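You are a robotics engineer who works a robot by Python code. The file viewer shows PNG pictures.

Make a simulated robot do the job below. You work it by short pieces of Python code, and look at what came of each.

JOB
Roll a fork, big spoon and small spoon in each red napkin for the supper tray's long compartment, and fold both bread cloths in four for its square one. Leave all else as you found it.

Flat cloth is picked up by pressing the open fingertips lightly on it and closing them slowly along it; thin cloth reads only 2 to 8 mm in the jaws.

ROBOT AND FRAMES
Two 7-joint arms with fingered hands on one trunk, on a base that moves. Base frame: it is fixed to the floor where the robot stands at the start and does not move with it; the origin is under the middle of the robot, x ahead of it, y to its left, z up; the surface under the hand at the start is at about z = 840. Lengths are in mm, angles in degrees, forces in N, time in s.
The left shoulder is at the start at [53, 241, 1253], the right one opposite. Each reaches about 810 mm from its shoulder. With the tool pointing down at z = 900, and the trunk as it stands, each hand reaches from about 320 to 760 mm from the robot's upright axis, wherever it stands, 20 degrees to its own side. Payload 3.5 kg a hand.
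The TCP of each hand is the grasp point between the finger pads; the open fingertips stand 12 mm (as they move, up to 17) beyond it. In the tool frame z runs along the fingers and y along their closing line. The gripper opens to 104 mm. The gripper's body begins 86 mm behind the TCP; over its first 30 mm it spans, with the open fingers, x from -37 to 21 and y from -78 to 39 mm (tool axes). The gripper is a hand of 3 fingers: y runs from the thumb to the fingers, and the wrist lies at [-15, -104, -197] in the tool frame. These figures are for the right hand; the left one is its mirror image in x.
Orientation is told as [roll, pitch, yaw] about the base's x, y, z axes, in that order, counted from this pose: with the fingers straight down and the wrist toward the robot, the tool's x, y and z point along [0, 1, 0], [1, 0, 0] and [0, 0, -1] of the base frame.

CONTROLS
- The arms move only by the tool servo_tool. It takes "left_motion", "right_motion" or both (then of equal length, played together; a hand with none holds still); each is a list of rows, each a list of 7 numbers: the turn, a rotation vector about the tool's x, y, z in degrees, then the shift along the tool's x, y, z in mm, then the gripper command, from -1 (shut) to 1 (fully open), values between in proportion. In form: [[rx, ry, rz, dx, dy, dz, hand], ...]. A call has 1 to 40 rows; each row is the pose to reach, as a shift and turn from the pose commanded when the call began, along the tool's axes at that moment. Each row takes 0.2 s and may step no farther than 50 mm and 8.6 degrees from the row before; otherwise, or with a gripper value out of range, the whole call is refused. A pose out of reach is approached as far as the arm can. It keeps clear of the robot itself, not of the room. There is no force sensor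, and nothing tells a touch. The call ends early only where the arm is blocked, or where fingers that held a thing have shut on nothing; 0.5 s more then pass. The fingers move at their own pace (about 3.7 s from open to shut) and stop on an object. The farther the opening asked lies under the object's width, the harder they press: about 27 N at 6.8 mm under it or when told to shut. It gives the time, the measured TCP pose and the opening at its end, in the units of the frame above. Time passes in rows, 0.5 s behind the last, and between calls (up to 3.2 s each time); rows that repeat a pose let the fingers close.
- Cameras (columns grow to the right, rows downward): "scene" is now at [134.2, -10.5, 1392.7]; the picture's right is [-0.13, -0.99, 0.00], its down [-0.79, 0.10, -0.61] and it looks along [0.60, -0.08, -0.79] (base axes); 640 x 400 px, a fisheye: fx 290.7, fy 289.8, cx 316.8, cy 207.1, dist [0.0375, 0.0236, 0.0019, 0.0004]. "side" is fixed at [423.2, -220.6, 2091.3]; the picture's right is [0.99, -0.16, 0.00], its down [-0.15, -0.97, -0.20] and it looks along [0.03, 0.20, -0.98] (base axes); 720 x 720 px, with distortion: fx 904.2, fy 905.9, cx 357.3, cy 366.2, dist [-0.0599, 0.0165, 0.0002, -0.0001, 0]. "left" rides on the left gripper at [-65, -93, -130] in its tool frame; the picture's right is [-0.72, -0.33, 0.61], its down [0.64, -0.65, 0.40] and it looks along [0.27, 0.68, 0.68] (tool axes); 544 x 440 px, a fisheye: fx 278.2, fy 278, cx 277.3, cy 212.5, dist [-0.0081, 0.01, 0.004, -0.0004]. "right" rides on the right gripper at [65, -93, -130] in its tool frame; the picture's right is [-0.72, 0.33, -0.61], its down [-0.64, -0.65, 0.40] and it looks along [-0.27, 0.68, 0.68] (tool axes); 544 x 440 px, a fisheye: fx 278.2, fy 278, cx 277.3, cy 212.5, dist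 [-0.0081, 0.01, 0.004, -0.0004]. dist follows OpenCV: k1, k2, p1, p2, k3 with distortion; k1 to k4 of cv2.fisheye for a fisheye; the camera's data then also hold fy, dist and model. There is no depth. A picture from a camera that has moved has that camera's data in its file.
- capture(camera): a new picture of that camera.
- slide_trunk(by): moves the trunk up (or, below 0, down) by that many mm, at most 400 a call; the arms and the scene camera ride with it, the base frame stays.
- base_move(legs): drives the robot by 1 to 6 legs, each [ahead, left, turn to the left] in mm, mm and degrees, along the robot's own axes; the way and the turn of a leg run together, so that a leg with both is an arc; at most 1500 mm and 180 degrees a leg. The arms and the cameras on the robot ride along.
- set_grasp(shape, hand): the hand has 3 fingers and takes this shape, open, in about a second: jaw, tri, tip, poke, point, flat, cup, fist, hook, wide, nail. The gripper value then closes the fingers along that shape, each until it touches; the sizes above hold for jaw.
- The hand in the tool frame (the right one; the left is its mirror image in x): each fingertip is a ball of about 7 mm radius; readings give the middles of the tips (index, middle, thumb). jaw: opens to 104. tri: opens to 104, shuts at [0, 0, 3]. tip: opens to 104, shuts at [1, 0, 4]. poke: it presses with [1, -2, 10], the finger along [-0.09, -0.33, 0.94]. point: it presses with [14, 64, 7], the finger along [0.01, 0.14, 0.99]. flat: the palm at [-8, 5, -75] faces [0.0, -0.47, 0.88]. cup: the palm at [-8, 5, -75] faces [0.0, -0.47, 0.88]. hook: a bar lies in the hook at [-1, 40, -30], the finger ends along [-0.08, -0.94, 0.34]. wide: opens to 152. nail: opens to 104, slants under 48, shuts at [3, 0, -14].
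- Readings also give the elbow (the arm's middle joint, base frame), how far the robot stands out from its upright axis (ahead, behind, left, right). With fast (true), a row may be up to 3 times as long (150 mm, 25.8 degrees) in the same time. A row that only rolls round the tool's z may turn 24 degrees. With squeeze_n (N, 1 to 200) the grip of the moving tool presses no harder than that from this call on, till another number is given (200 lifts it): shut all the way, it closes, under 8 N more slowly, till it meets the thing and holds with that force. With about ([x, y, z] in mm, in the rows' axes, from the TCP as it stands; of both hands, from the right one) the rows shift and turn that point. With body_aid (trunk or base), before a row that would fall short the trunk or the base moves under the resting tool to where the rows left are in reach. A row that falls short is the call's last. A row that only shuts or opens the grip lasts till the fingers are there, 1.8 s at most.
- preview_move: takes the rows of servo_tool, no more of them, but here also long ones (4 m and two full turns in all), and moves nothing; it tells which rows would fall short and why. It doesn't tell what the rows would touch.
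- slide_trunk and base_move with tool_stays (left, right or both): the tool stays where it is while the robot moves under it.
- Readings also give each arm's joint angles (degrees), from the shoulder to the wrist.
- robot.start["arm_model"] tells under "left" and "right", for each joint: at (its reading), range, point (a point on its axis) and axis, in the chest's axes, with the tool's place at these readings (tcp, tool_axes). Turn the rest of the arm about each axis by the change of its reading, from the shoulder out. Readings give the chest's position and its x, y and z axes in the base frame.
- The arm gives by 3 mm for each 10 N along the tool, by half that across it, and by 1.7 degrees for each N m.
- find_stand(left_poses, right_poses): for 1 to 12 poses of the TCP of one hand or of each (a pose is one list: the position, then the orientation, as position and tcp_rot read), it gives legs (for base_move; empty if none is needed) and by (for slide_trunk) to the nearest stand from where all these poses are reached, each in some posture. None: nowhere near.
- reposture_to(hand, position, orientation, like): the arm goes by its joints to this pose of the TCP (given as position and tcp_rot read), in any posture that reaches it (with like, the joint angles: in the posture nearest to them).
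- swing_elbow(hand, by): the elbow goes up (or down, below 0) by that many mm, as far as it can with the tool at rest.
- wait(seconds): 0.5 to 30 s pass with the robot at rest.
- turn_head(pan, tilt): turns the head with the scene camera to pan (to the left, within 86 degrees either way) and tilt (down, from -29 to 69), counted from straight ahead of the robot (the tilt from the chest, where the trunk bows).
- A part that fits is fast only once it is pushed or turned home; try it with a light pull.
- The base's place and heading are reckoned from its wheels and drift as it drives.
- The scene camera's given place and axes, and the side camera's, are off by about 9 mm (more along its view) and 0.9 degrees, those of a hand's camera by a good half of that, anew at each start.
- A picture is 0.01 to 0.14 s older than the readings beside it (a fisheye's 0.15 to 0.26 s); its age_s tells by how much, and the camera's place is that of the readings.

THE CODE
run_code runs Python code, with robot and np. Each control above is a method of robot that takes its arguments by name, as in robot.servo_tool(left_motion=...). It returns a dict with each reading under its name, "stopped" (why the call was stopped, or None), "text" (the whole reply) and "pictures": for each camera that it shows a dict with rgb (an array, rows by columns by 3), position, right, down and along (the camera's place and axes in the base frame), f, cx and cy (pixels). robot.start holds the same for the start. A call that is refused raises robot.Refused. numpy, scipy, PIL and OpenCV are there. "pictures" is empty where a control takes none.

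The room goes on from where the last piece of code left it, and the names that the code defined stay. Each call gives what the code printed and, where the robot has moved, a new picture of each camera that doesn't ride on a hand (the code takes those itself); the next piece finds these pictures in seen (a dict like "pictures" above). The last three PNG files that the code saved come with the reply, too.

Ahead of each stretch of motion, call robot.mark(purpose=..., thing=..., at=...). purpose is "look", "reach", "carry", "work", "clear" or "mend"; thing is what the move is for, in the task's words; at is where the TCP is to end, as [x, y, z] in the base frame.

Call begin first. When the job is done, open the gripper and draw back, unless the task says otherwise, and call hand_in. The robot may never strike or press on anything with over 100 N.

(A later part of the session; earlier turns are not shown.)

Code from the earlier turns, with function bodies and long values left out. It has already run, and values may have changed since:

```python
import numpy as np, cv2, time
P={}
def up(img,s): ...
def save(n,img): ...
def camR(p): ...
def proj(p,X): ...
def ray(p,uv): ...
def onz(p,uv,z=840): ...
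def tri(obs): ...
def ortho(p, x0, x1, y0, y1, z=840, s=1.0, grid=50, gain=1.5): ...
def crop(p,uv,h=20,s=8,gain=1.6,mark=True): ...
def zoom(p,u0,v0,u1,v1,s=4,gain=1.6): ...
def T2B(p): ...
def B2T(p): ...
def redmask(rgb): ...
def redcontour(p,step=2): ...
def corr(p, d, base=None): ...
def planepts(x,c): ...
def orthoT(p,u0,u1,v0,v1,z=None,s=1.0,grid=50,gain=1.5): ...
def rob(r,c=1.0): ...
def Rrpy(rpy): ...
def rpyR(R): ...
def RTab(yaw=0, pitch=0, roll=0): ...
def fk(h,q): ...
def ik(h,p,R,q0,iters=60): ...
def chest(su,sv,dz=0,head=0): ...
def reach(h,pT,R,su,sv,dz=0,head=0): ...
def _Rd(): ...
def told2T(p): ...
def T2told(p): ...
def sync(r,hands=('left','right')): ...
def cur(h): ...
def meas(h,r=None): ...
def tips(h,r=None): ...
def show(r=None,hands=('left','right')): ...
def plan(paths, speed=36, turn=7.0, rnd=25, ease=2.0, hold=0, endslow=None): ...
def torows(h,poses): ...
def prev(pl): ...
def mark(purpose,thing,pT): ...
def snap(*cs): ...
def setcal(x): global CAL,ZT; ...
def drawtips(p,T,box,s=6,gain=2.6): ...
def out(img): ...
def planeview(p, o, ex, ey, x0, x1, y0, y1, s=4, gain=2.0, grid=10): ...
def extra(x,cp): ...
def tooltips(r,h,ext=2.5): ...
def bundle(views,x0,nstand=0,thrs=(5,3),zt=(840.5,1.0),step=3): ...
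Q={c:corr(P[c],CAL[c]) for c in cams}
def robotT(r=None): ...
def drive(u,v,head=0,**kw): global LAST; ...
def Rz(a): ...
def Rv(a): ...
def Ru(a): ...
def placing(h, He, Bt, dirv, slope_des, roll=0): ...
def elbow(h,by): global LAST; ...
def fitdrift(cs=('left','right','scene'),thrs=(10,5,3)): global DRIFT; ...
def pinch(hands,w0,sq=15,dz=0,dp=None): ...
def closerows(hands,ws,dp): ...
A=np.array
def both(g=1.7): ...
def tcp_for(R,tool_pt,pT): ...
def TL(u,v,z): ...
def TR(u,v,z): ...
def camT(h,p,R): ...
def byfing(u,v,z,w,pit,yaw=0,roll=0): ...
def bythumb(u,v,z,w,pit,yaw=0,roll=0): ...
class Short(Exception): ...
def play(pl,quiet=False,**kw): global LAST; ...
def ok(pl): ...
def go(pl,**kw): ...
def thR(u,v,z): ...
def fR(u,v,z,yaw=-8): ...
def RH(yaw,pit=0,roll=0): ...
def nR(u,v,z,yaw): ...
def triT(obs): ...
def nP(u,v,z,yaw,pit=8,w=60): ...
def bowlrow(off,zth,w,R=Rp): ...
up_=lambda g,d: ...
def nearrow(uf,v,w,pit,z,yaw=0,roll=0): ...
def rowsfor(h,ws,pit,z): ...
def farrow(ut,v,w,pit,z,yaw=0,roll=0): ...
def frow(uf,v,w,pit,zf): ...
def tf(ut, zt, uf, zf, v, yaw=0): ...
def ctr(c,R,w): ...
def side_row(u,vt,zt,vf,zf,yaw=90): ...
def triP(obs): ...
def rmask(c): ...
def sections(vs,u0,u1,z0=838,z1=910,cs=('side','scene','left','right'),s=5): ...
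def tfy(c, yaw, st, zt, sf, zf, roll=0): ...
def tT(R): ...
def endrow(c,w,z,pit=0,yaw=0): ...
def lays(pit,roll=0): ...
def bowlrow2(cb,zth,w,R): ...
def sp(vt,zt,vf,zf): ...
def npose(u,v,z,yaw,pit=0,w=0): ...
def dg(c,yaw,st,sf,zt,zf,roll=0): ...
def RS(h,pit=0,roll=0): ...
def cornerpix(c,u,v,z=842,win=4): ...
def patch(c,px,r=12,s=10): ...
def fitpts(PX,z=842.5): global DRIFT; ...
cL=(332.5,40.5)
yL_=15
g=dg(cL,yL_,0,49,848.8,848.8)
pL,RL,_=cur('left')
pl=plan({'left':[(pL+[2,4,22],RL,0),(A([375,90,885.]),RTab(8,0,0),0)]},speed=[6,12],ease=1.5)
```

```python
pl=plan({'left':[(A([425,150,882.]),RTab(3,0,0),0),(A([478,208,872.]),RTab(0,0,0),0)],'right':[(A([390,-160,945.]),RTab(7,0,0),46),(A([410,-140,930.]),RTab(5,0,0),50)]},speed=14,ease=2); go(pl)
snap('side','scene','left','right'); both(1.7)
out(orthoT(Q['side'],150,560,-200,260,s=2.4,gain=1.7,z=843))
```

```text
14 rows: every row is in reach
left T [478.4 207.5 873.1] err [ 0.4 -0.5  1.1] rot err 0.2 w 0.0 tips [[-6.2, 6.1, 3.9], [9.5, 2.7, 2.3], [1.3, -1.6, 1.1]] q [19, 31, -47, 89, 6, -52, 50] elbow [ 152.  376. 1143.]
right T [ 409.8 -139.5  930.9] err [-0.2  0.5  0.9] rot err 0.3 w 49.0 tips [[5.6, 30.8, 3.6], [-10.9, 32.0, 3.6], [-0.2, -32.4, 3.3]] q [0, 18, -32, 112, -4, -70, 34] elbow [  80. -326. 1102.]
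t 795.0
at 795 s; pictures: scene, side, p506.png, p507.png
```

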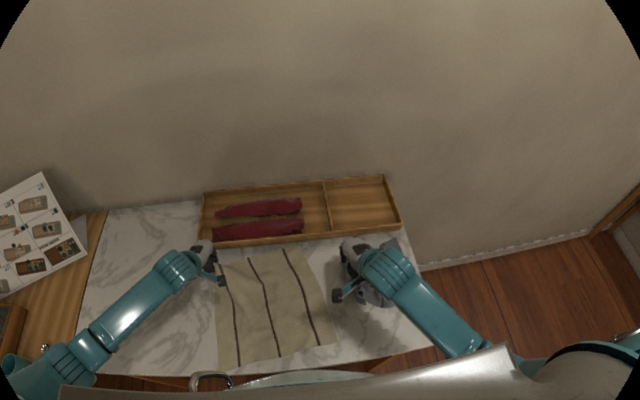

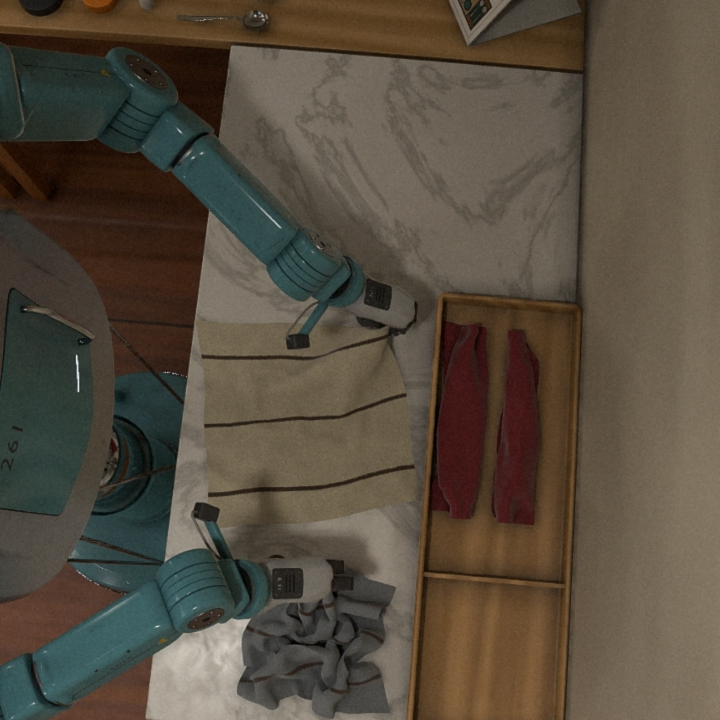

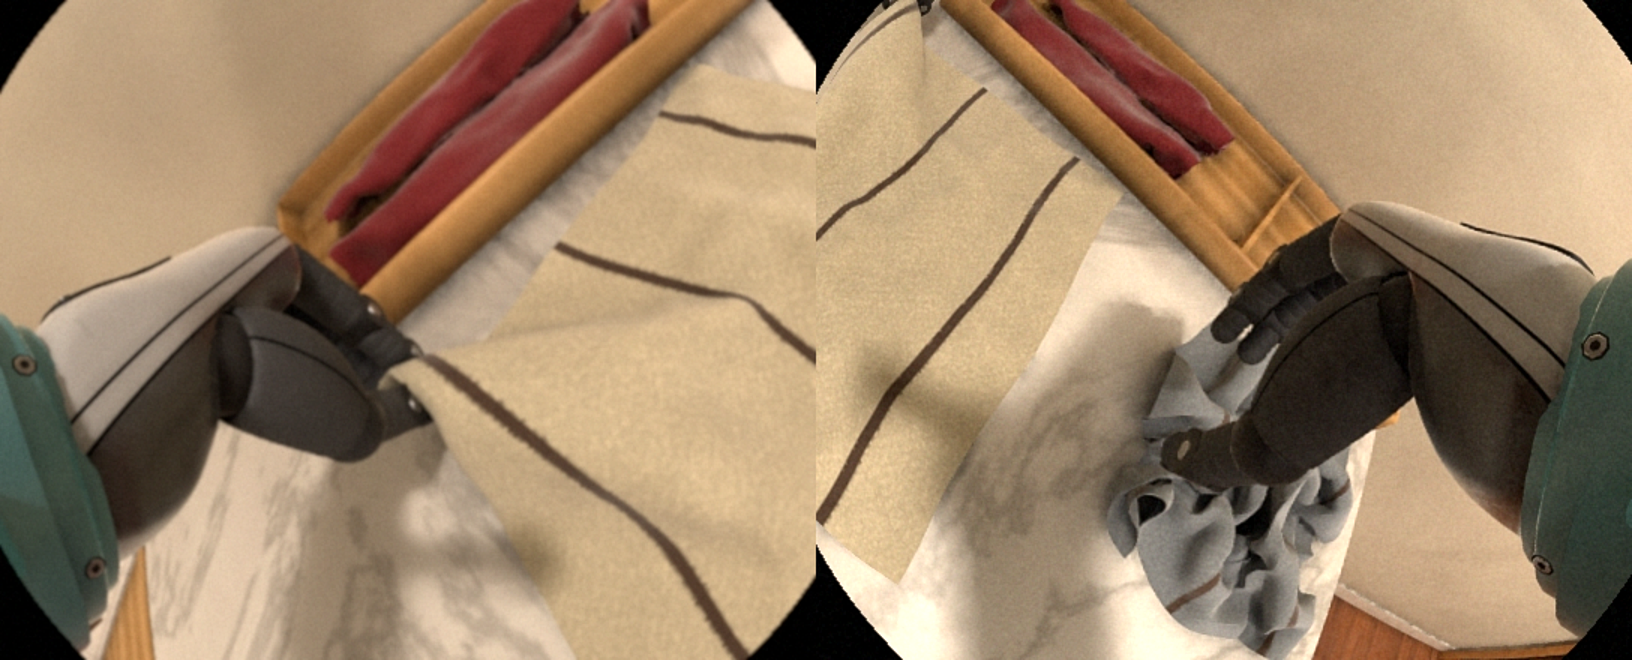

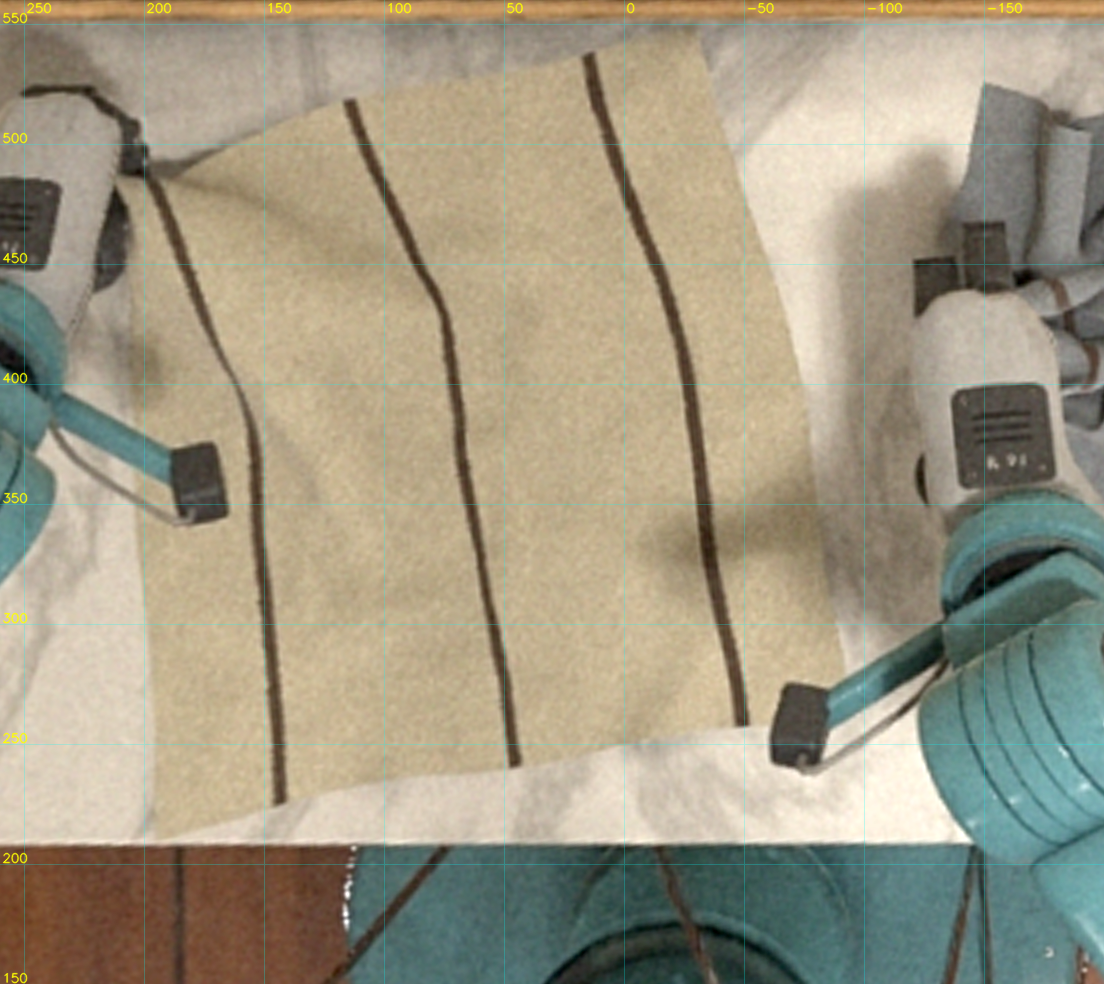

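```python
mark('clear','beige bread cloth',(360,205,900))
pl=plan({'left':[(A([475,222,857.]),RTab(5,0,0),0),(A([474,226,857.]),RTab(5,0,0),16),(A([470,244,868.]),RTab(5,0,0),24),(A([440,240,905.]),RTab(5,0,0),40),(A([365,215,912.]),RTab(6,0,0),58)],
         'right':[(A([408,-128,926.]),RTab(5,0,0),52),(A([406,-122,924.]),RTab(6,0,0),54),(A([404,-116,922.]),RTab(7,0,0),56),(A([402,-100,918.]),RTab(8,0,0),58),(A([398,-70,912.]),RTab(10,0,0),58)]},speed=[8,5,8,16,20],ease=1.2); go(pl)
snap('side','scene','left','right'); both(1.7)
out(orthoT(Q['side'],170,570,-160,300,s=2.4,gain=1.7,z=843))
```

```text
17 rows: every row is in reach
left T [365.  214.7 913.1] err [-0.  -0.3  1.1] rot err 0.4 w 56.4 tips [[-5.8, 35.4, 3.3], [11.5, 36.7, 4.4], [0.6, -35.6, 2.7]] q [1, 41, -44, 118, -5, -67, 64] elbow [  69.  420. 1154.]
right T [397.8 -69.9 912.8] err [-0.2  0.1  0.8] rot err 0.1 w 57.0 tips [[6.0, 35.1, 4.2], [-10.9, 36.3, 3.4], [1.0, -36.5, 3.0]] q [3, 12, -41, 106, -10, -68, 36] elbow [  91. -291. 1096.]
t 798.9
at 799 s; pictures: scene, side, p508.png, p509.png
```

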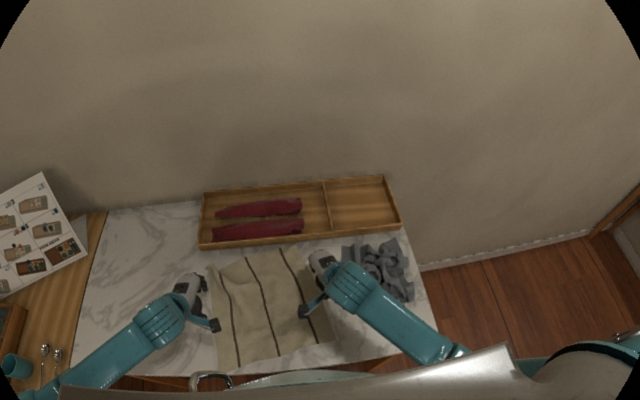

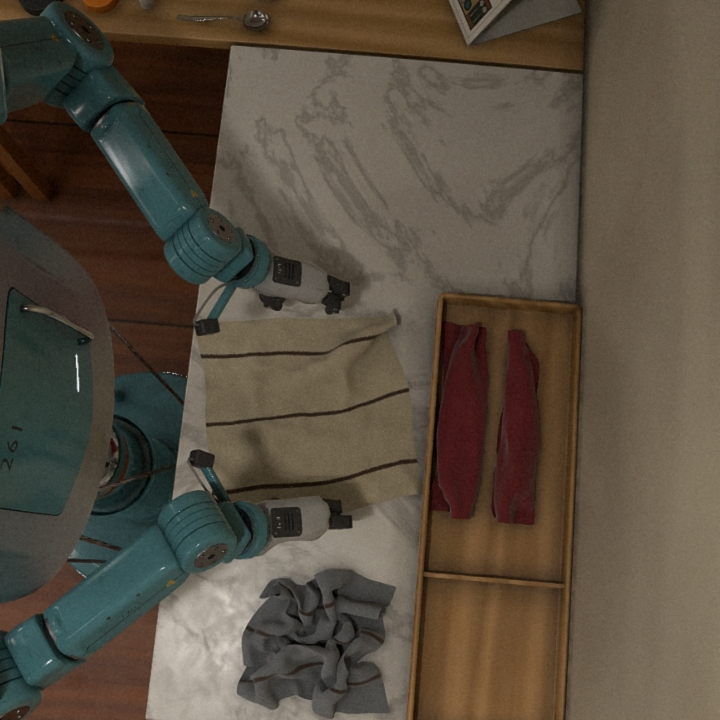

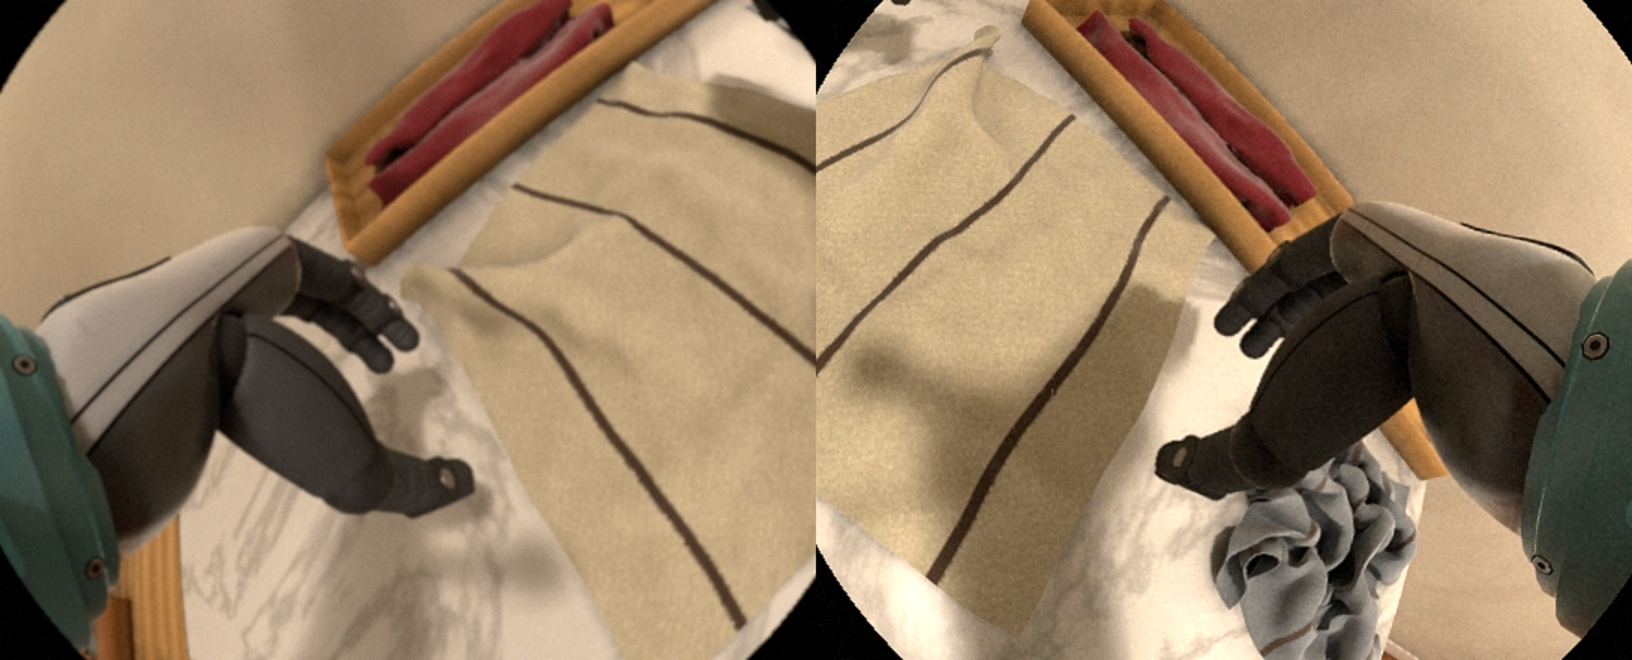

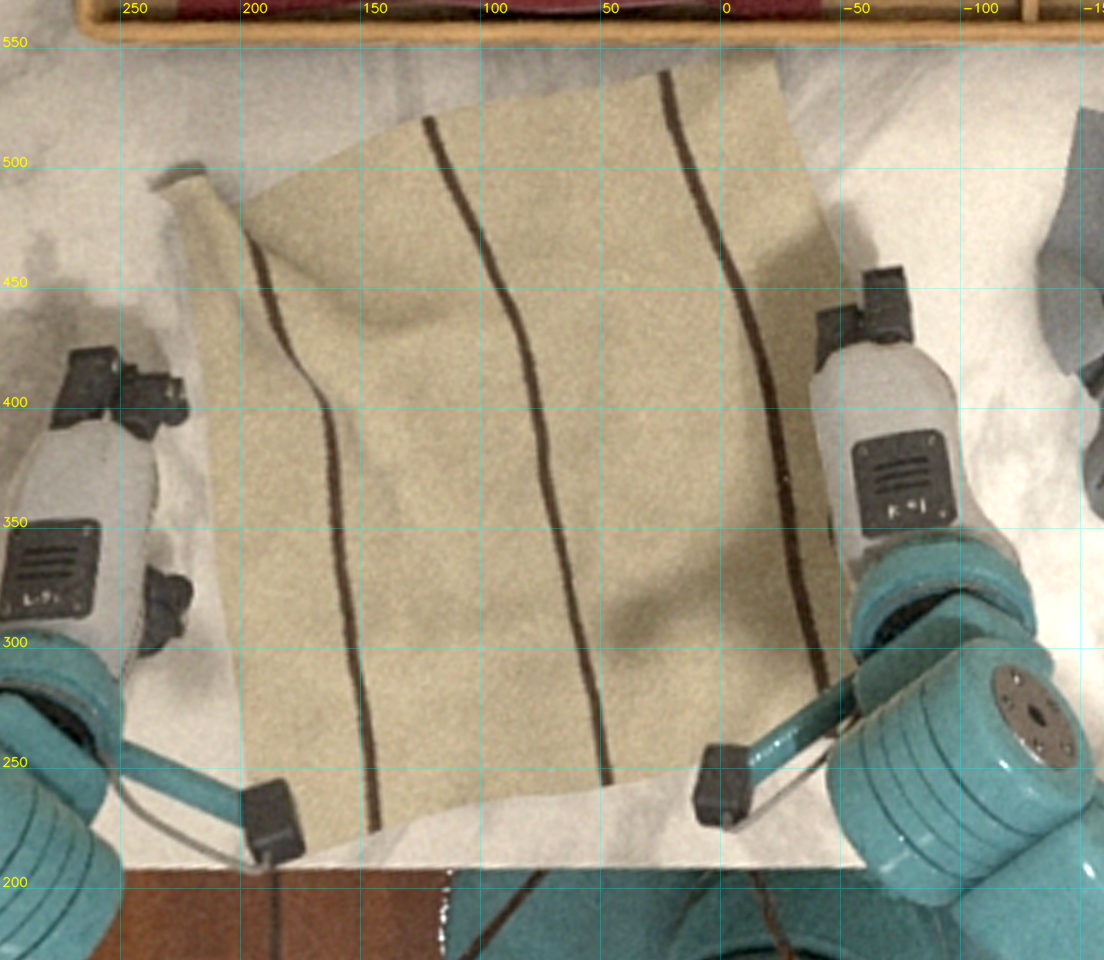

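```python
out(np.concatenate([orthoT(Q[c],190,570,-120,270,s=2.0,gain=1.6,z=842.5,grid=20) for c in ('left','right')],1))
out(orthoT(Q['scene'],190,570,-120,270,s=2.6,gain=1.8,z=842.5,grid=20))
```

```text
at 799 s; pictures: p510.png, p511.png
```

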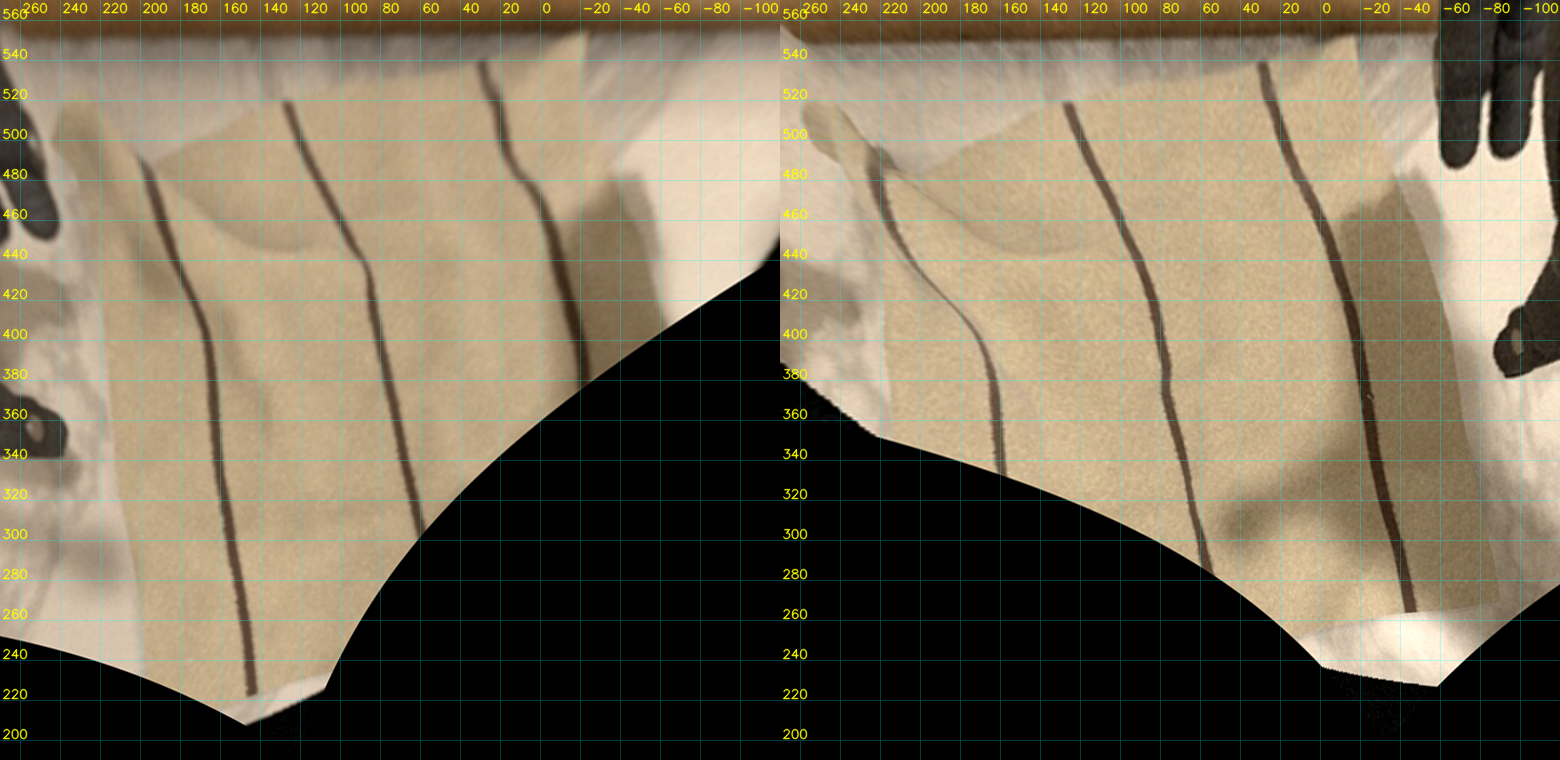

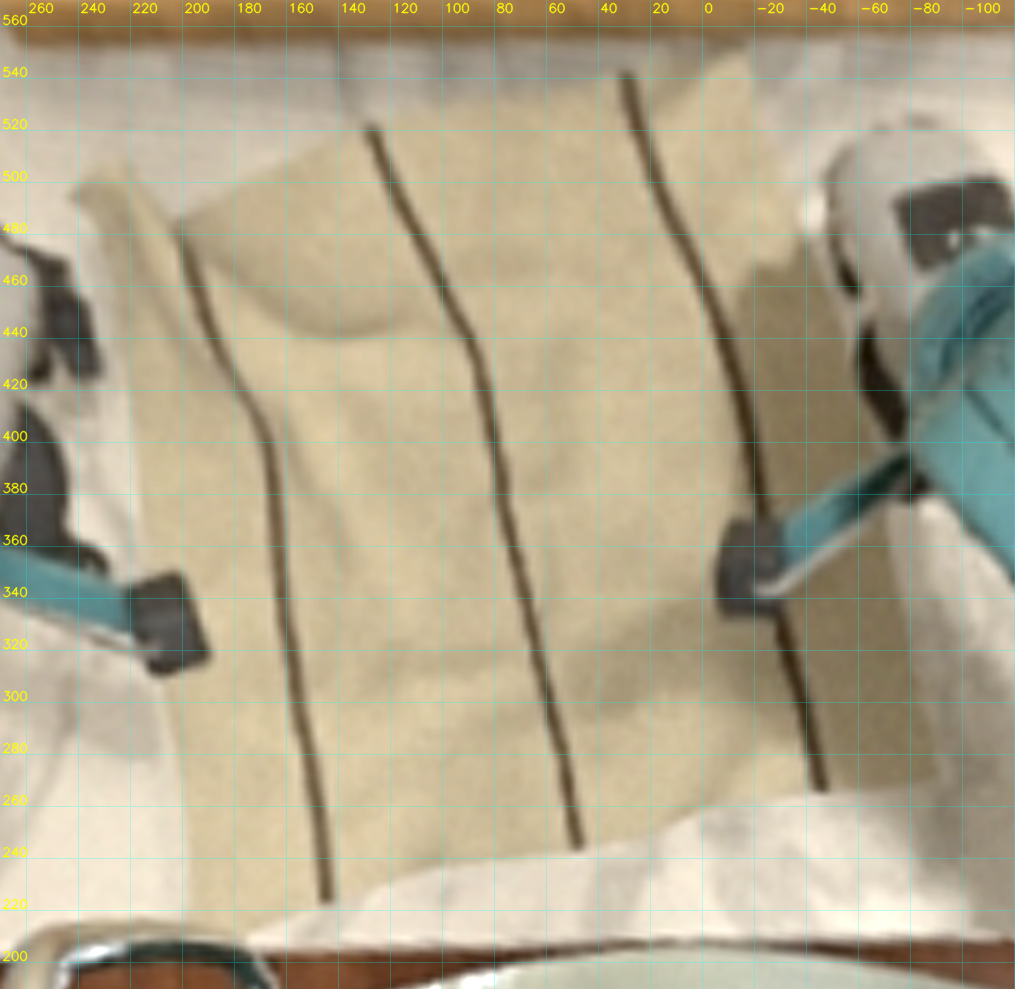

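```python
C={'left':(357,190),'right':(409,-36)}; Y={'left':10,'right':13}
def mid(h,sep,z,zf=None): return dg(C[h],Y[h],-sep/2,sep/2,z,z if zf is None else zf)
mark('reach','beige bread cloth, midline',mid('right',72,847)[0])
pl=plan({h:[mid(h,72,868),mid(h,72,853),mid(h,72,847.3)] for h in C},speed=[18,9,3],ease=1.2); go(pl,squeeze_n=27)
print(tips('left').round(1),tips('right').round(1))
snap('left','right'); both(1.6)
```

```text
8 rows: every row is in reach
left T [357.  189.5 852.4] err [-0.2 -0.6  1.5] rot err 0.4 w 56.7 tips [[-5.8, 35.4, 3.3], [11.5, 36.7, 4.4], [-0.1, -36.6, 2.8]] q [-1, 32, -47, 105, -16, -62, 70] elbow [  62.  379. 1127.]
right T [409.4 -35.3 852.2] err [0.1 0.6 1.3] rot err 0.3 w 57.4 tips [[6.0, 35.1, 4.2], [-10.9, 36.3, 3.4], [1.0, -36.5, 3.0]] q [8, 8, -46, 88, -14, -55, 42] elbow [ 113. -269. 1096.]
t 800.7
[[392.9 189.7 849.5]
 [391.3 206.9 848.4]
 [321.  183.2 849.2]] [[442.3 -21.6 848.6]
 [447.3 -37.9 849.4]
 [373.6 -42.4 848.6]]
at 801 s; pictures: scene, side, p512.png
```

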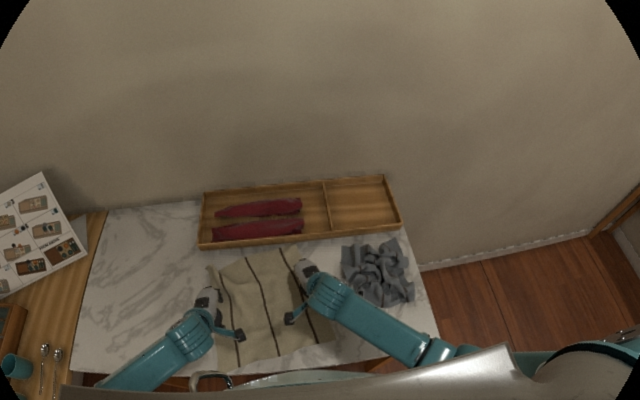

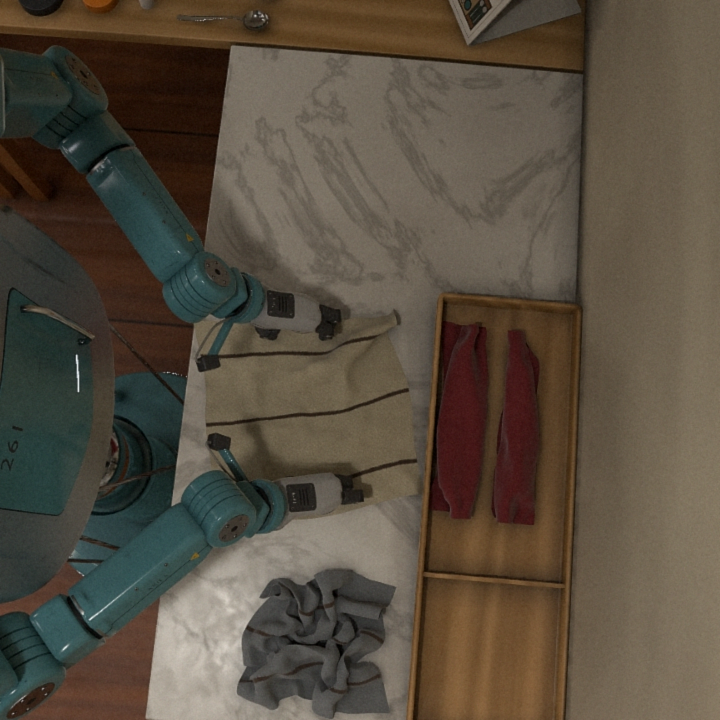

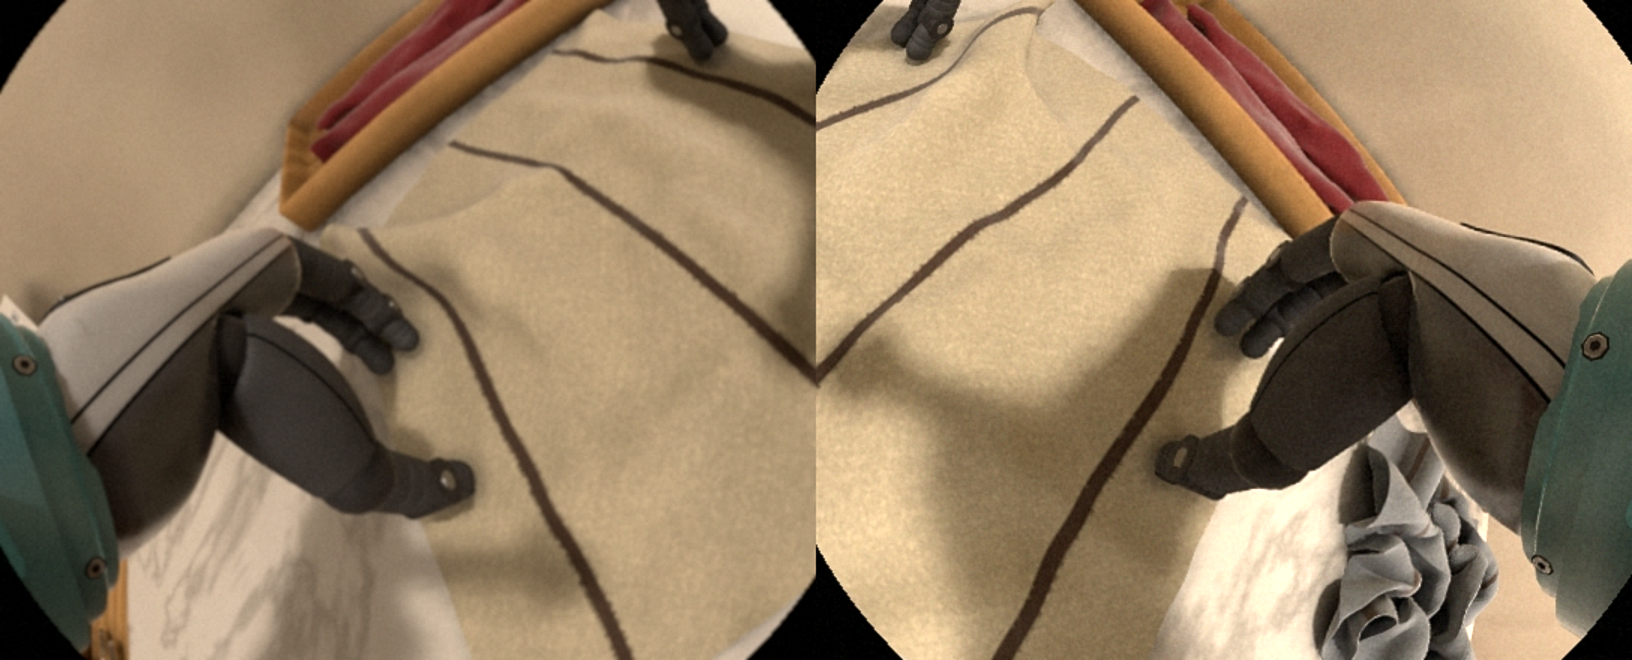

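```python
mark('work','beige bread cloth, first fold',mid('right',15,847)[0])
seps=[72-3.4*k for k in range(1,11)]
play({h:[mid(h,s,847.0,847.1) for s in seps] for h in C},squeeze_n=27)
print(tips('left').round(1),tips('right').round(1))
snap('side','scene','left','right'); both(1.6)
out(orthoT(Q['side'],170,570,-160,300,s=2.0,gain=1.7,z=843))
```

```text
left T [357.1 189.2 851.6] err [-0.1 -0.9  1. ] rot err 0.2 w 18.6 tips [[-6.7, 13.7, 3.3], [11.1, 14.9, 2.5], [-1.2, -9.3, 0.5]] q [-1, 32, -47, 105, -18, -62, 71] elbow [  59.  377. 1126.]
right T [409.3 -35.9 851.4] err [0.1 0.1 0.8] rot err 0.3 w 21.1 tips [[4.5, 11.7, 2.1], [-10.5, 16.5, 3.0], [1.1, -5.6, -0.5]] q [8, 9, -46, 88, -14, -55, 42] elbow [ 111. -270. 1096.]
t 804.2
[[371.9 185.  848.7]
 [369.9 202.7 849.5]
 [348.2 186.3 850.8]] [[419.8 -28.9 849.6]
 [427.8 -42.4 848.8]
 [403.6 -36.  851.8]]
at 804 s; pictures: scene, side, p513.png, p514.png
```

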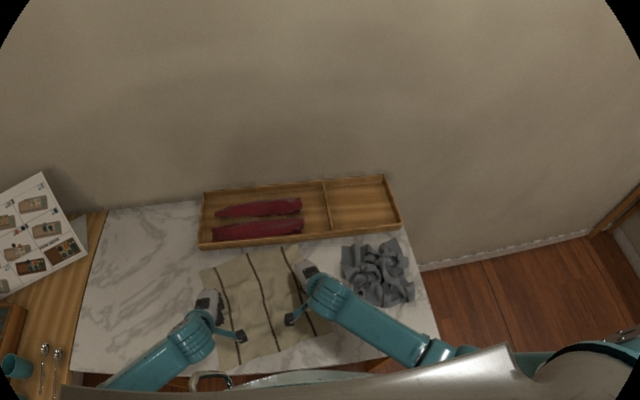

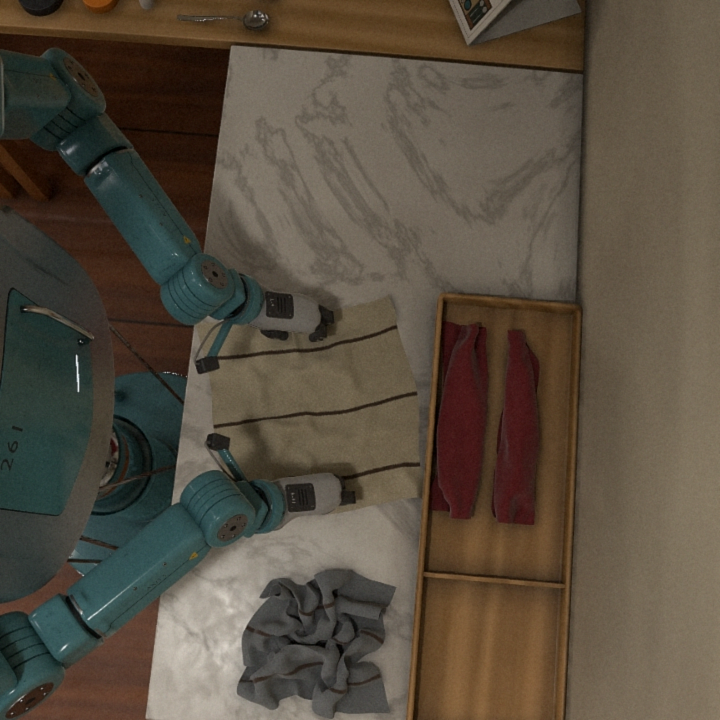

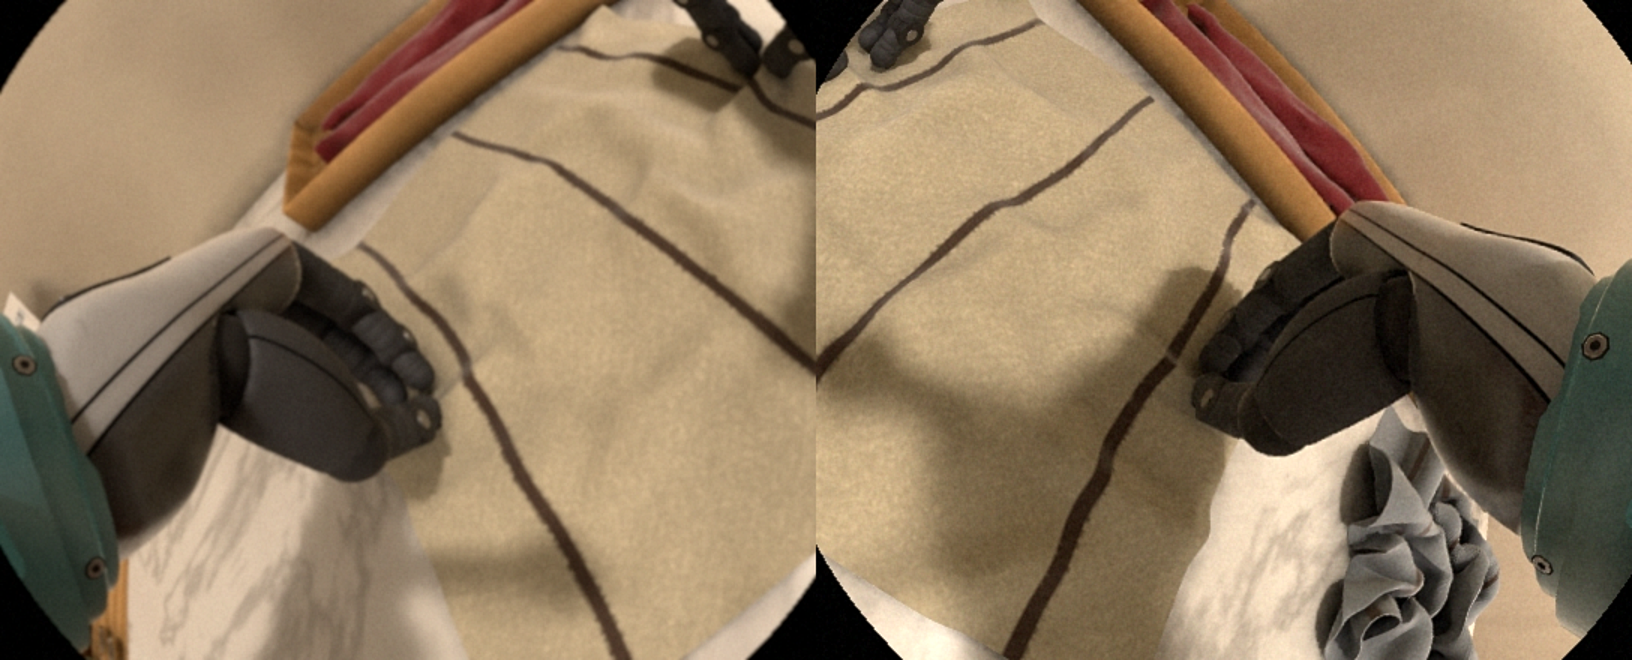

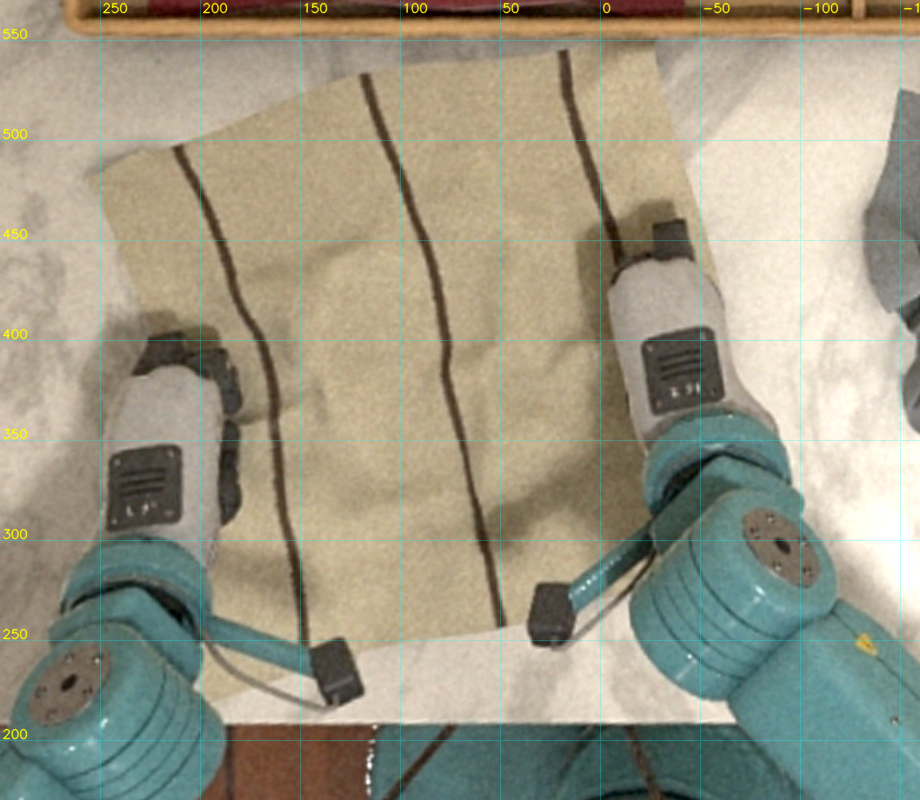

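```python
C={'left':(361,193),'right':(413,-37)}
mark('mend','beige bread cloth, midline',mid('right',72,847)[0])
pl=plan({h:[mid(h,38,856),mid(h,74,858)] for h in C},speed=[8,8],ease=0.8); go(pl)
snap('side','scene','left','right')
out(np.concatenate([orthoT(Q[c],190,570,-120,280,s=2.0,gain=1.7,z=842.5,grid=20) for c in ('side','scene')],1))
out(np.concatenate([orthoT(Q[c],190,570,-120,280,s=2.0,gain=1.6,z=842.5,grid=20) for c in ('left','right')],1))
```

```text
9 rows: every row is in reach
left T [361.9 192.4 862.7] err [ 0.7 -0.7  1.1] rot err 0.5 w 57.0 tips [[-5.7, 37.3, 5.0], [11.2, 35.6, 3.6], [1.2, -37.5, 3.9]] q [0, 33, -46, 107, -15, -63, 69] elbow [  63.  382. 1129.]
right T [412.9 -37.2 862.1] err [-0.3 -0.3  0.5] rot err 0.3 w 57.0 tips [[6.1, 36.3, 4.0], [-11.0, 35.9, 4.2], [0.4, -37.3, 2.6]] q [8, 9, -46, 90, -13, -57, 41] elbow [ 115. -272. 1097.]
t 806.8
at 807 s; pictures: scene, side, p515.png, p516.png
```

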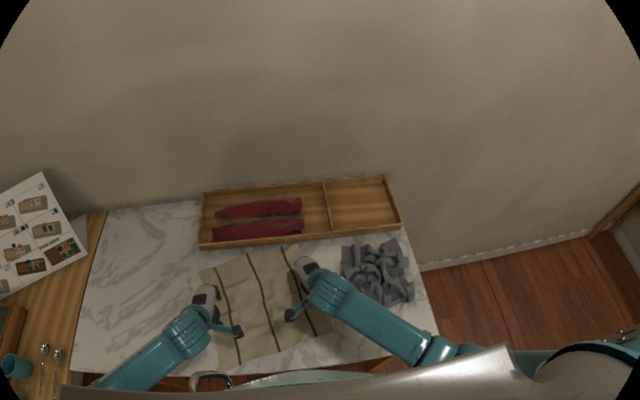

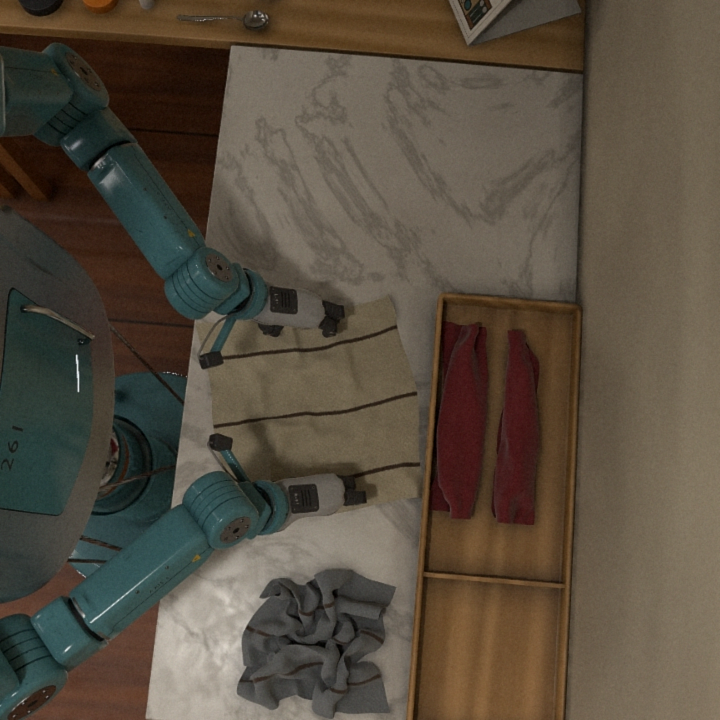

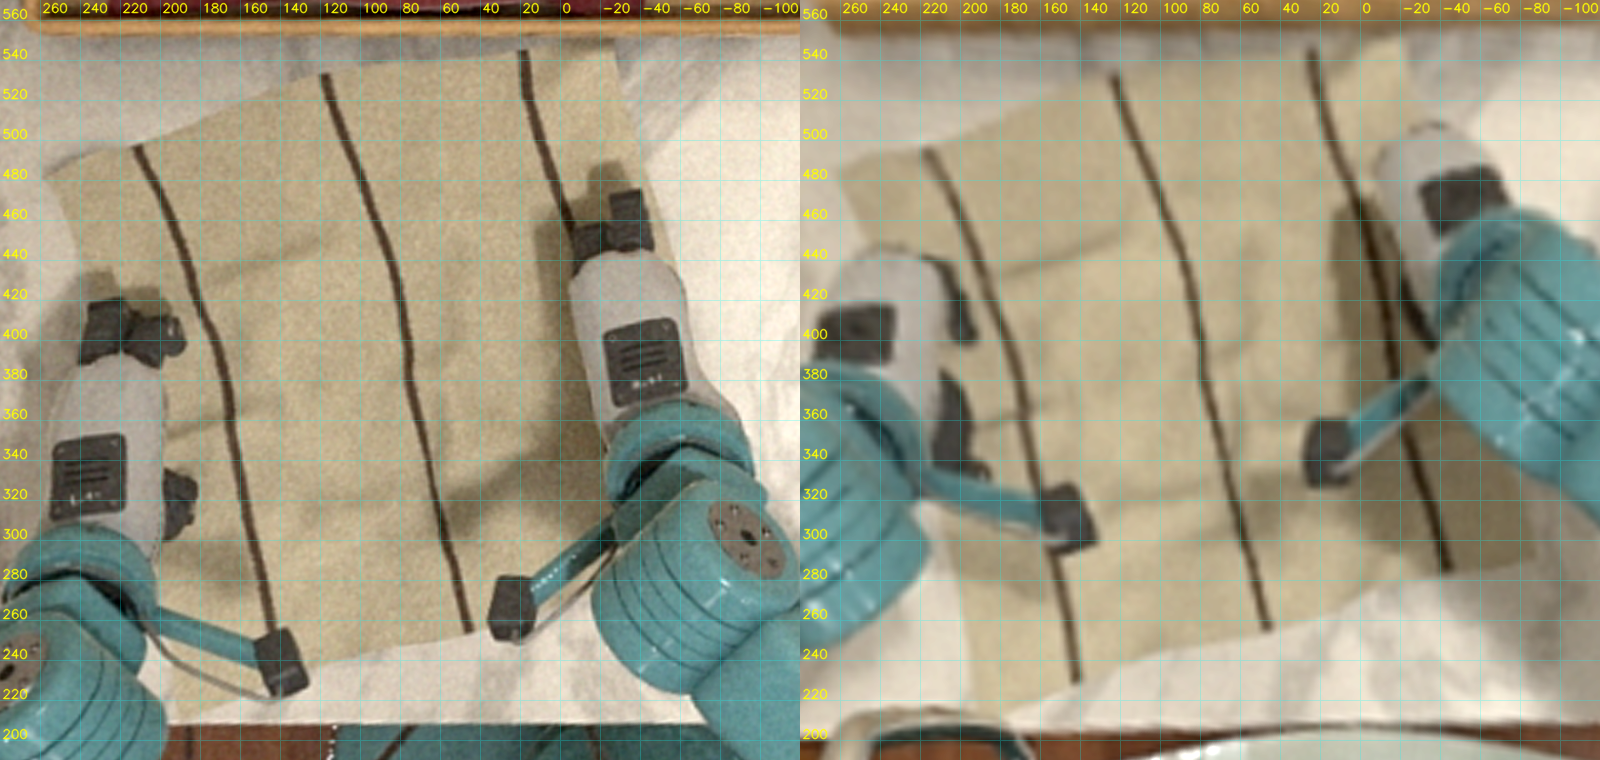

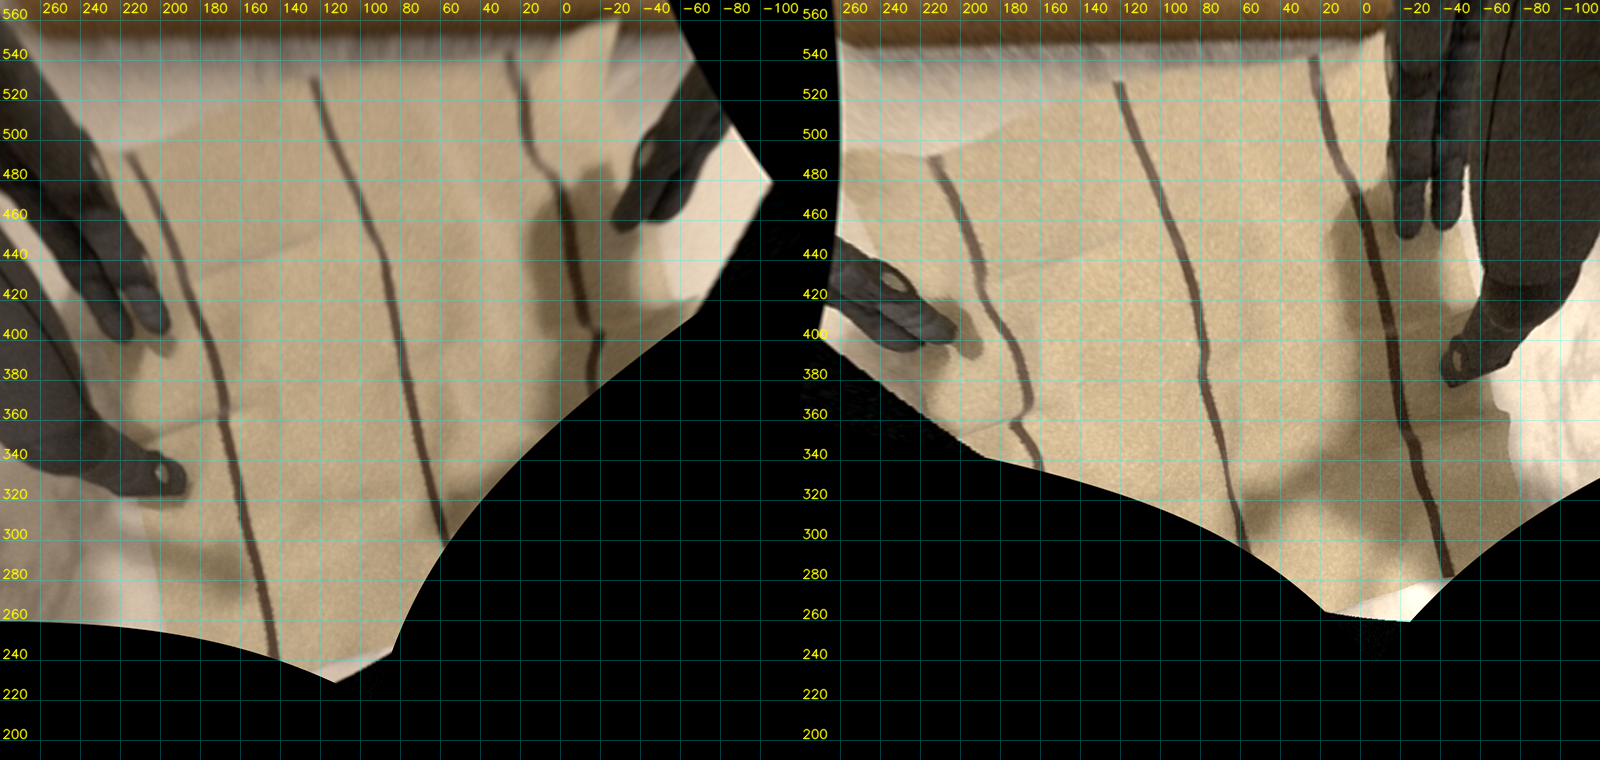

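```python
C={'left':(357,192.5),'right':(421,-33)}; Y={'left':12,'right':14}; ZP={'left':844.9,'right':845.4}
pl=plan({h:[mid(h,74,853),mid(h,74,ZP[h])] for h in C},speed=[8,3.5],ease=0.8); go(pl,squeeze_n=27)
print(tips('left').round(1),tips('right').round(1))
mark('work','beige bread cloth, first fold',mid('right',15,847)[0])
ks=(1,1,2,2,3,3,4,4,5,5,6,6)
play({h:[mid(h,74-3.6*k,ZP[h]-0.05*k,ZP[h]-0.1*k) for k in ks] for h in C},squeeze_n=27)
print(tips('left').round(1),tips('right').round(1))
snap('side','scene','left','right'); both(1.6)
```

```text
5 rows: every row is in reach
left T [358.2 191.6 852.2] err [ 0.9 -0.9  3.7] rot err 0.2 w 58.6 tips [[-5.7, 37.3, 5.0], [11.2, 35.6, 3.6], [1.0, -37.1, 2.8]] q [-1, 31, -46, 104, -16, -63, 71] elbow [  60.  375. 1125.]
right T [421.5 -32.7 851.8] err [0.3 0.3 2.8] rot err 0.3 w 57.4 tips [[6.1, 36.3, 4.0], [-11.3, 37.1, 3.9], [0.4, -37.3, 2.6]] q [10, 8, -46, 85, -12, -54, 40] elbow [ 125. -265. 1098.]
t 808.0
[[395.9 193.8 847.7]
 [390.7 210.  849.1]
 [321.7 184.9 848.9]] [[455.4 -18.1 848.3]
 [460.3 -34.8 848.4]
 [385.2 -41.2 848.7]]
STOPPED: stopped in row 7 (right hand): the held thing left the tool; the commanded pose is now the measured one
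left T [358.6 191.9 852.4] err [ 1.4 -0.7  4.4] rot err 0.3 w 50.5 tips [[-5.9, 30.0, 4.0], [11.0, 32.0, 3.9], [0.3, -35.7, 3.0]] q [-1, 31, -46, 105, -16, -63, 71] elbow [  60.  375. 1124.]
right T [421.3 -32.2 852.4] err [0.1 0.7 3.9] rot err 0.3 w 47.7 tips [[7.0, 29.9, 3.6], [-11.1, 29.7, 3.7], [0.1, -33.8, 2.1]] q [10, 8, -46, 85, -12, -54, 40] elbow [ 124. -265. 1098.]
t 812.1
STOPPED stopped in row 7 (right hand): the held thing left the tool; the commanded pose is now the measured one []
Traceback (most recent call last):
  File "code341", line 6, in <module>
    play({h:[mid(h,74-3.6*k,ZP[h]-0.05*k,ZP[h]-0.1*k) for k in ks] for h in C},squeeze_n=27)
    ~~~~^^^^^^^^^^^^^^^^^^^^^^^^^^^^^^^^^^^^^^^^^^^^^^^^^^^^^^^^^^^^^^^^^^^^^^^^^^^^^^^^^^^^
  File "code106", line 12, in play
    show(r,tuple(pl)); print('STOPPED',r['stopped'],short); sync(r,tuple(pl)); raise Short()
                                                                               ^^^^^^^^^^^^^
Short
at 812 s; pictures: scene, side
```

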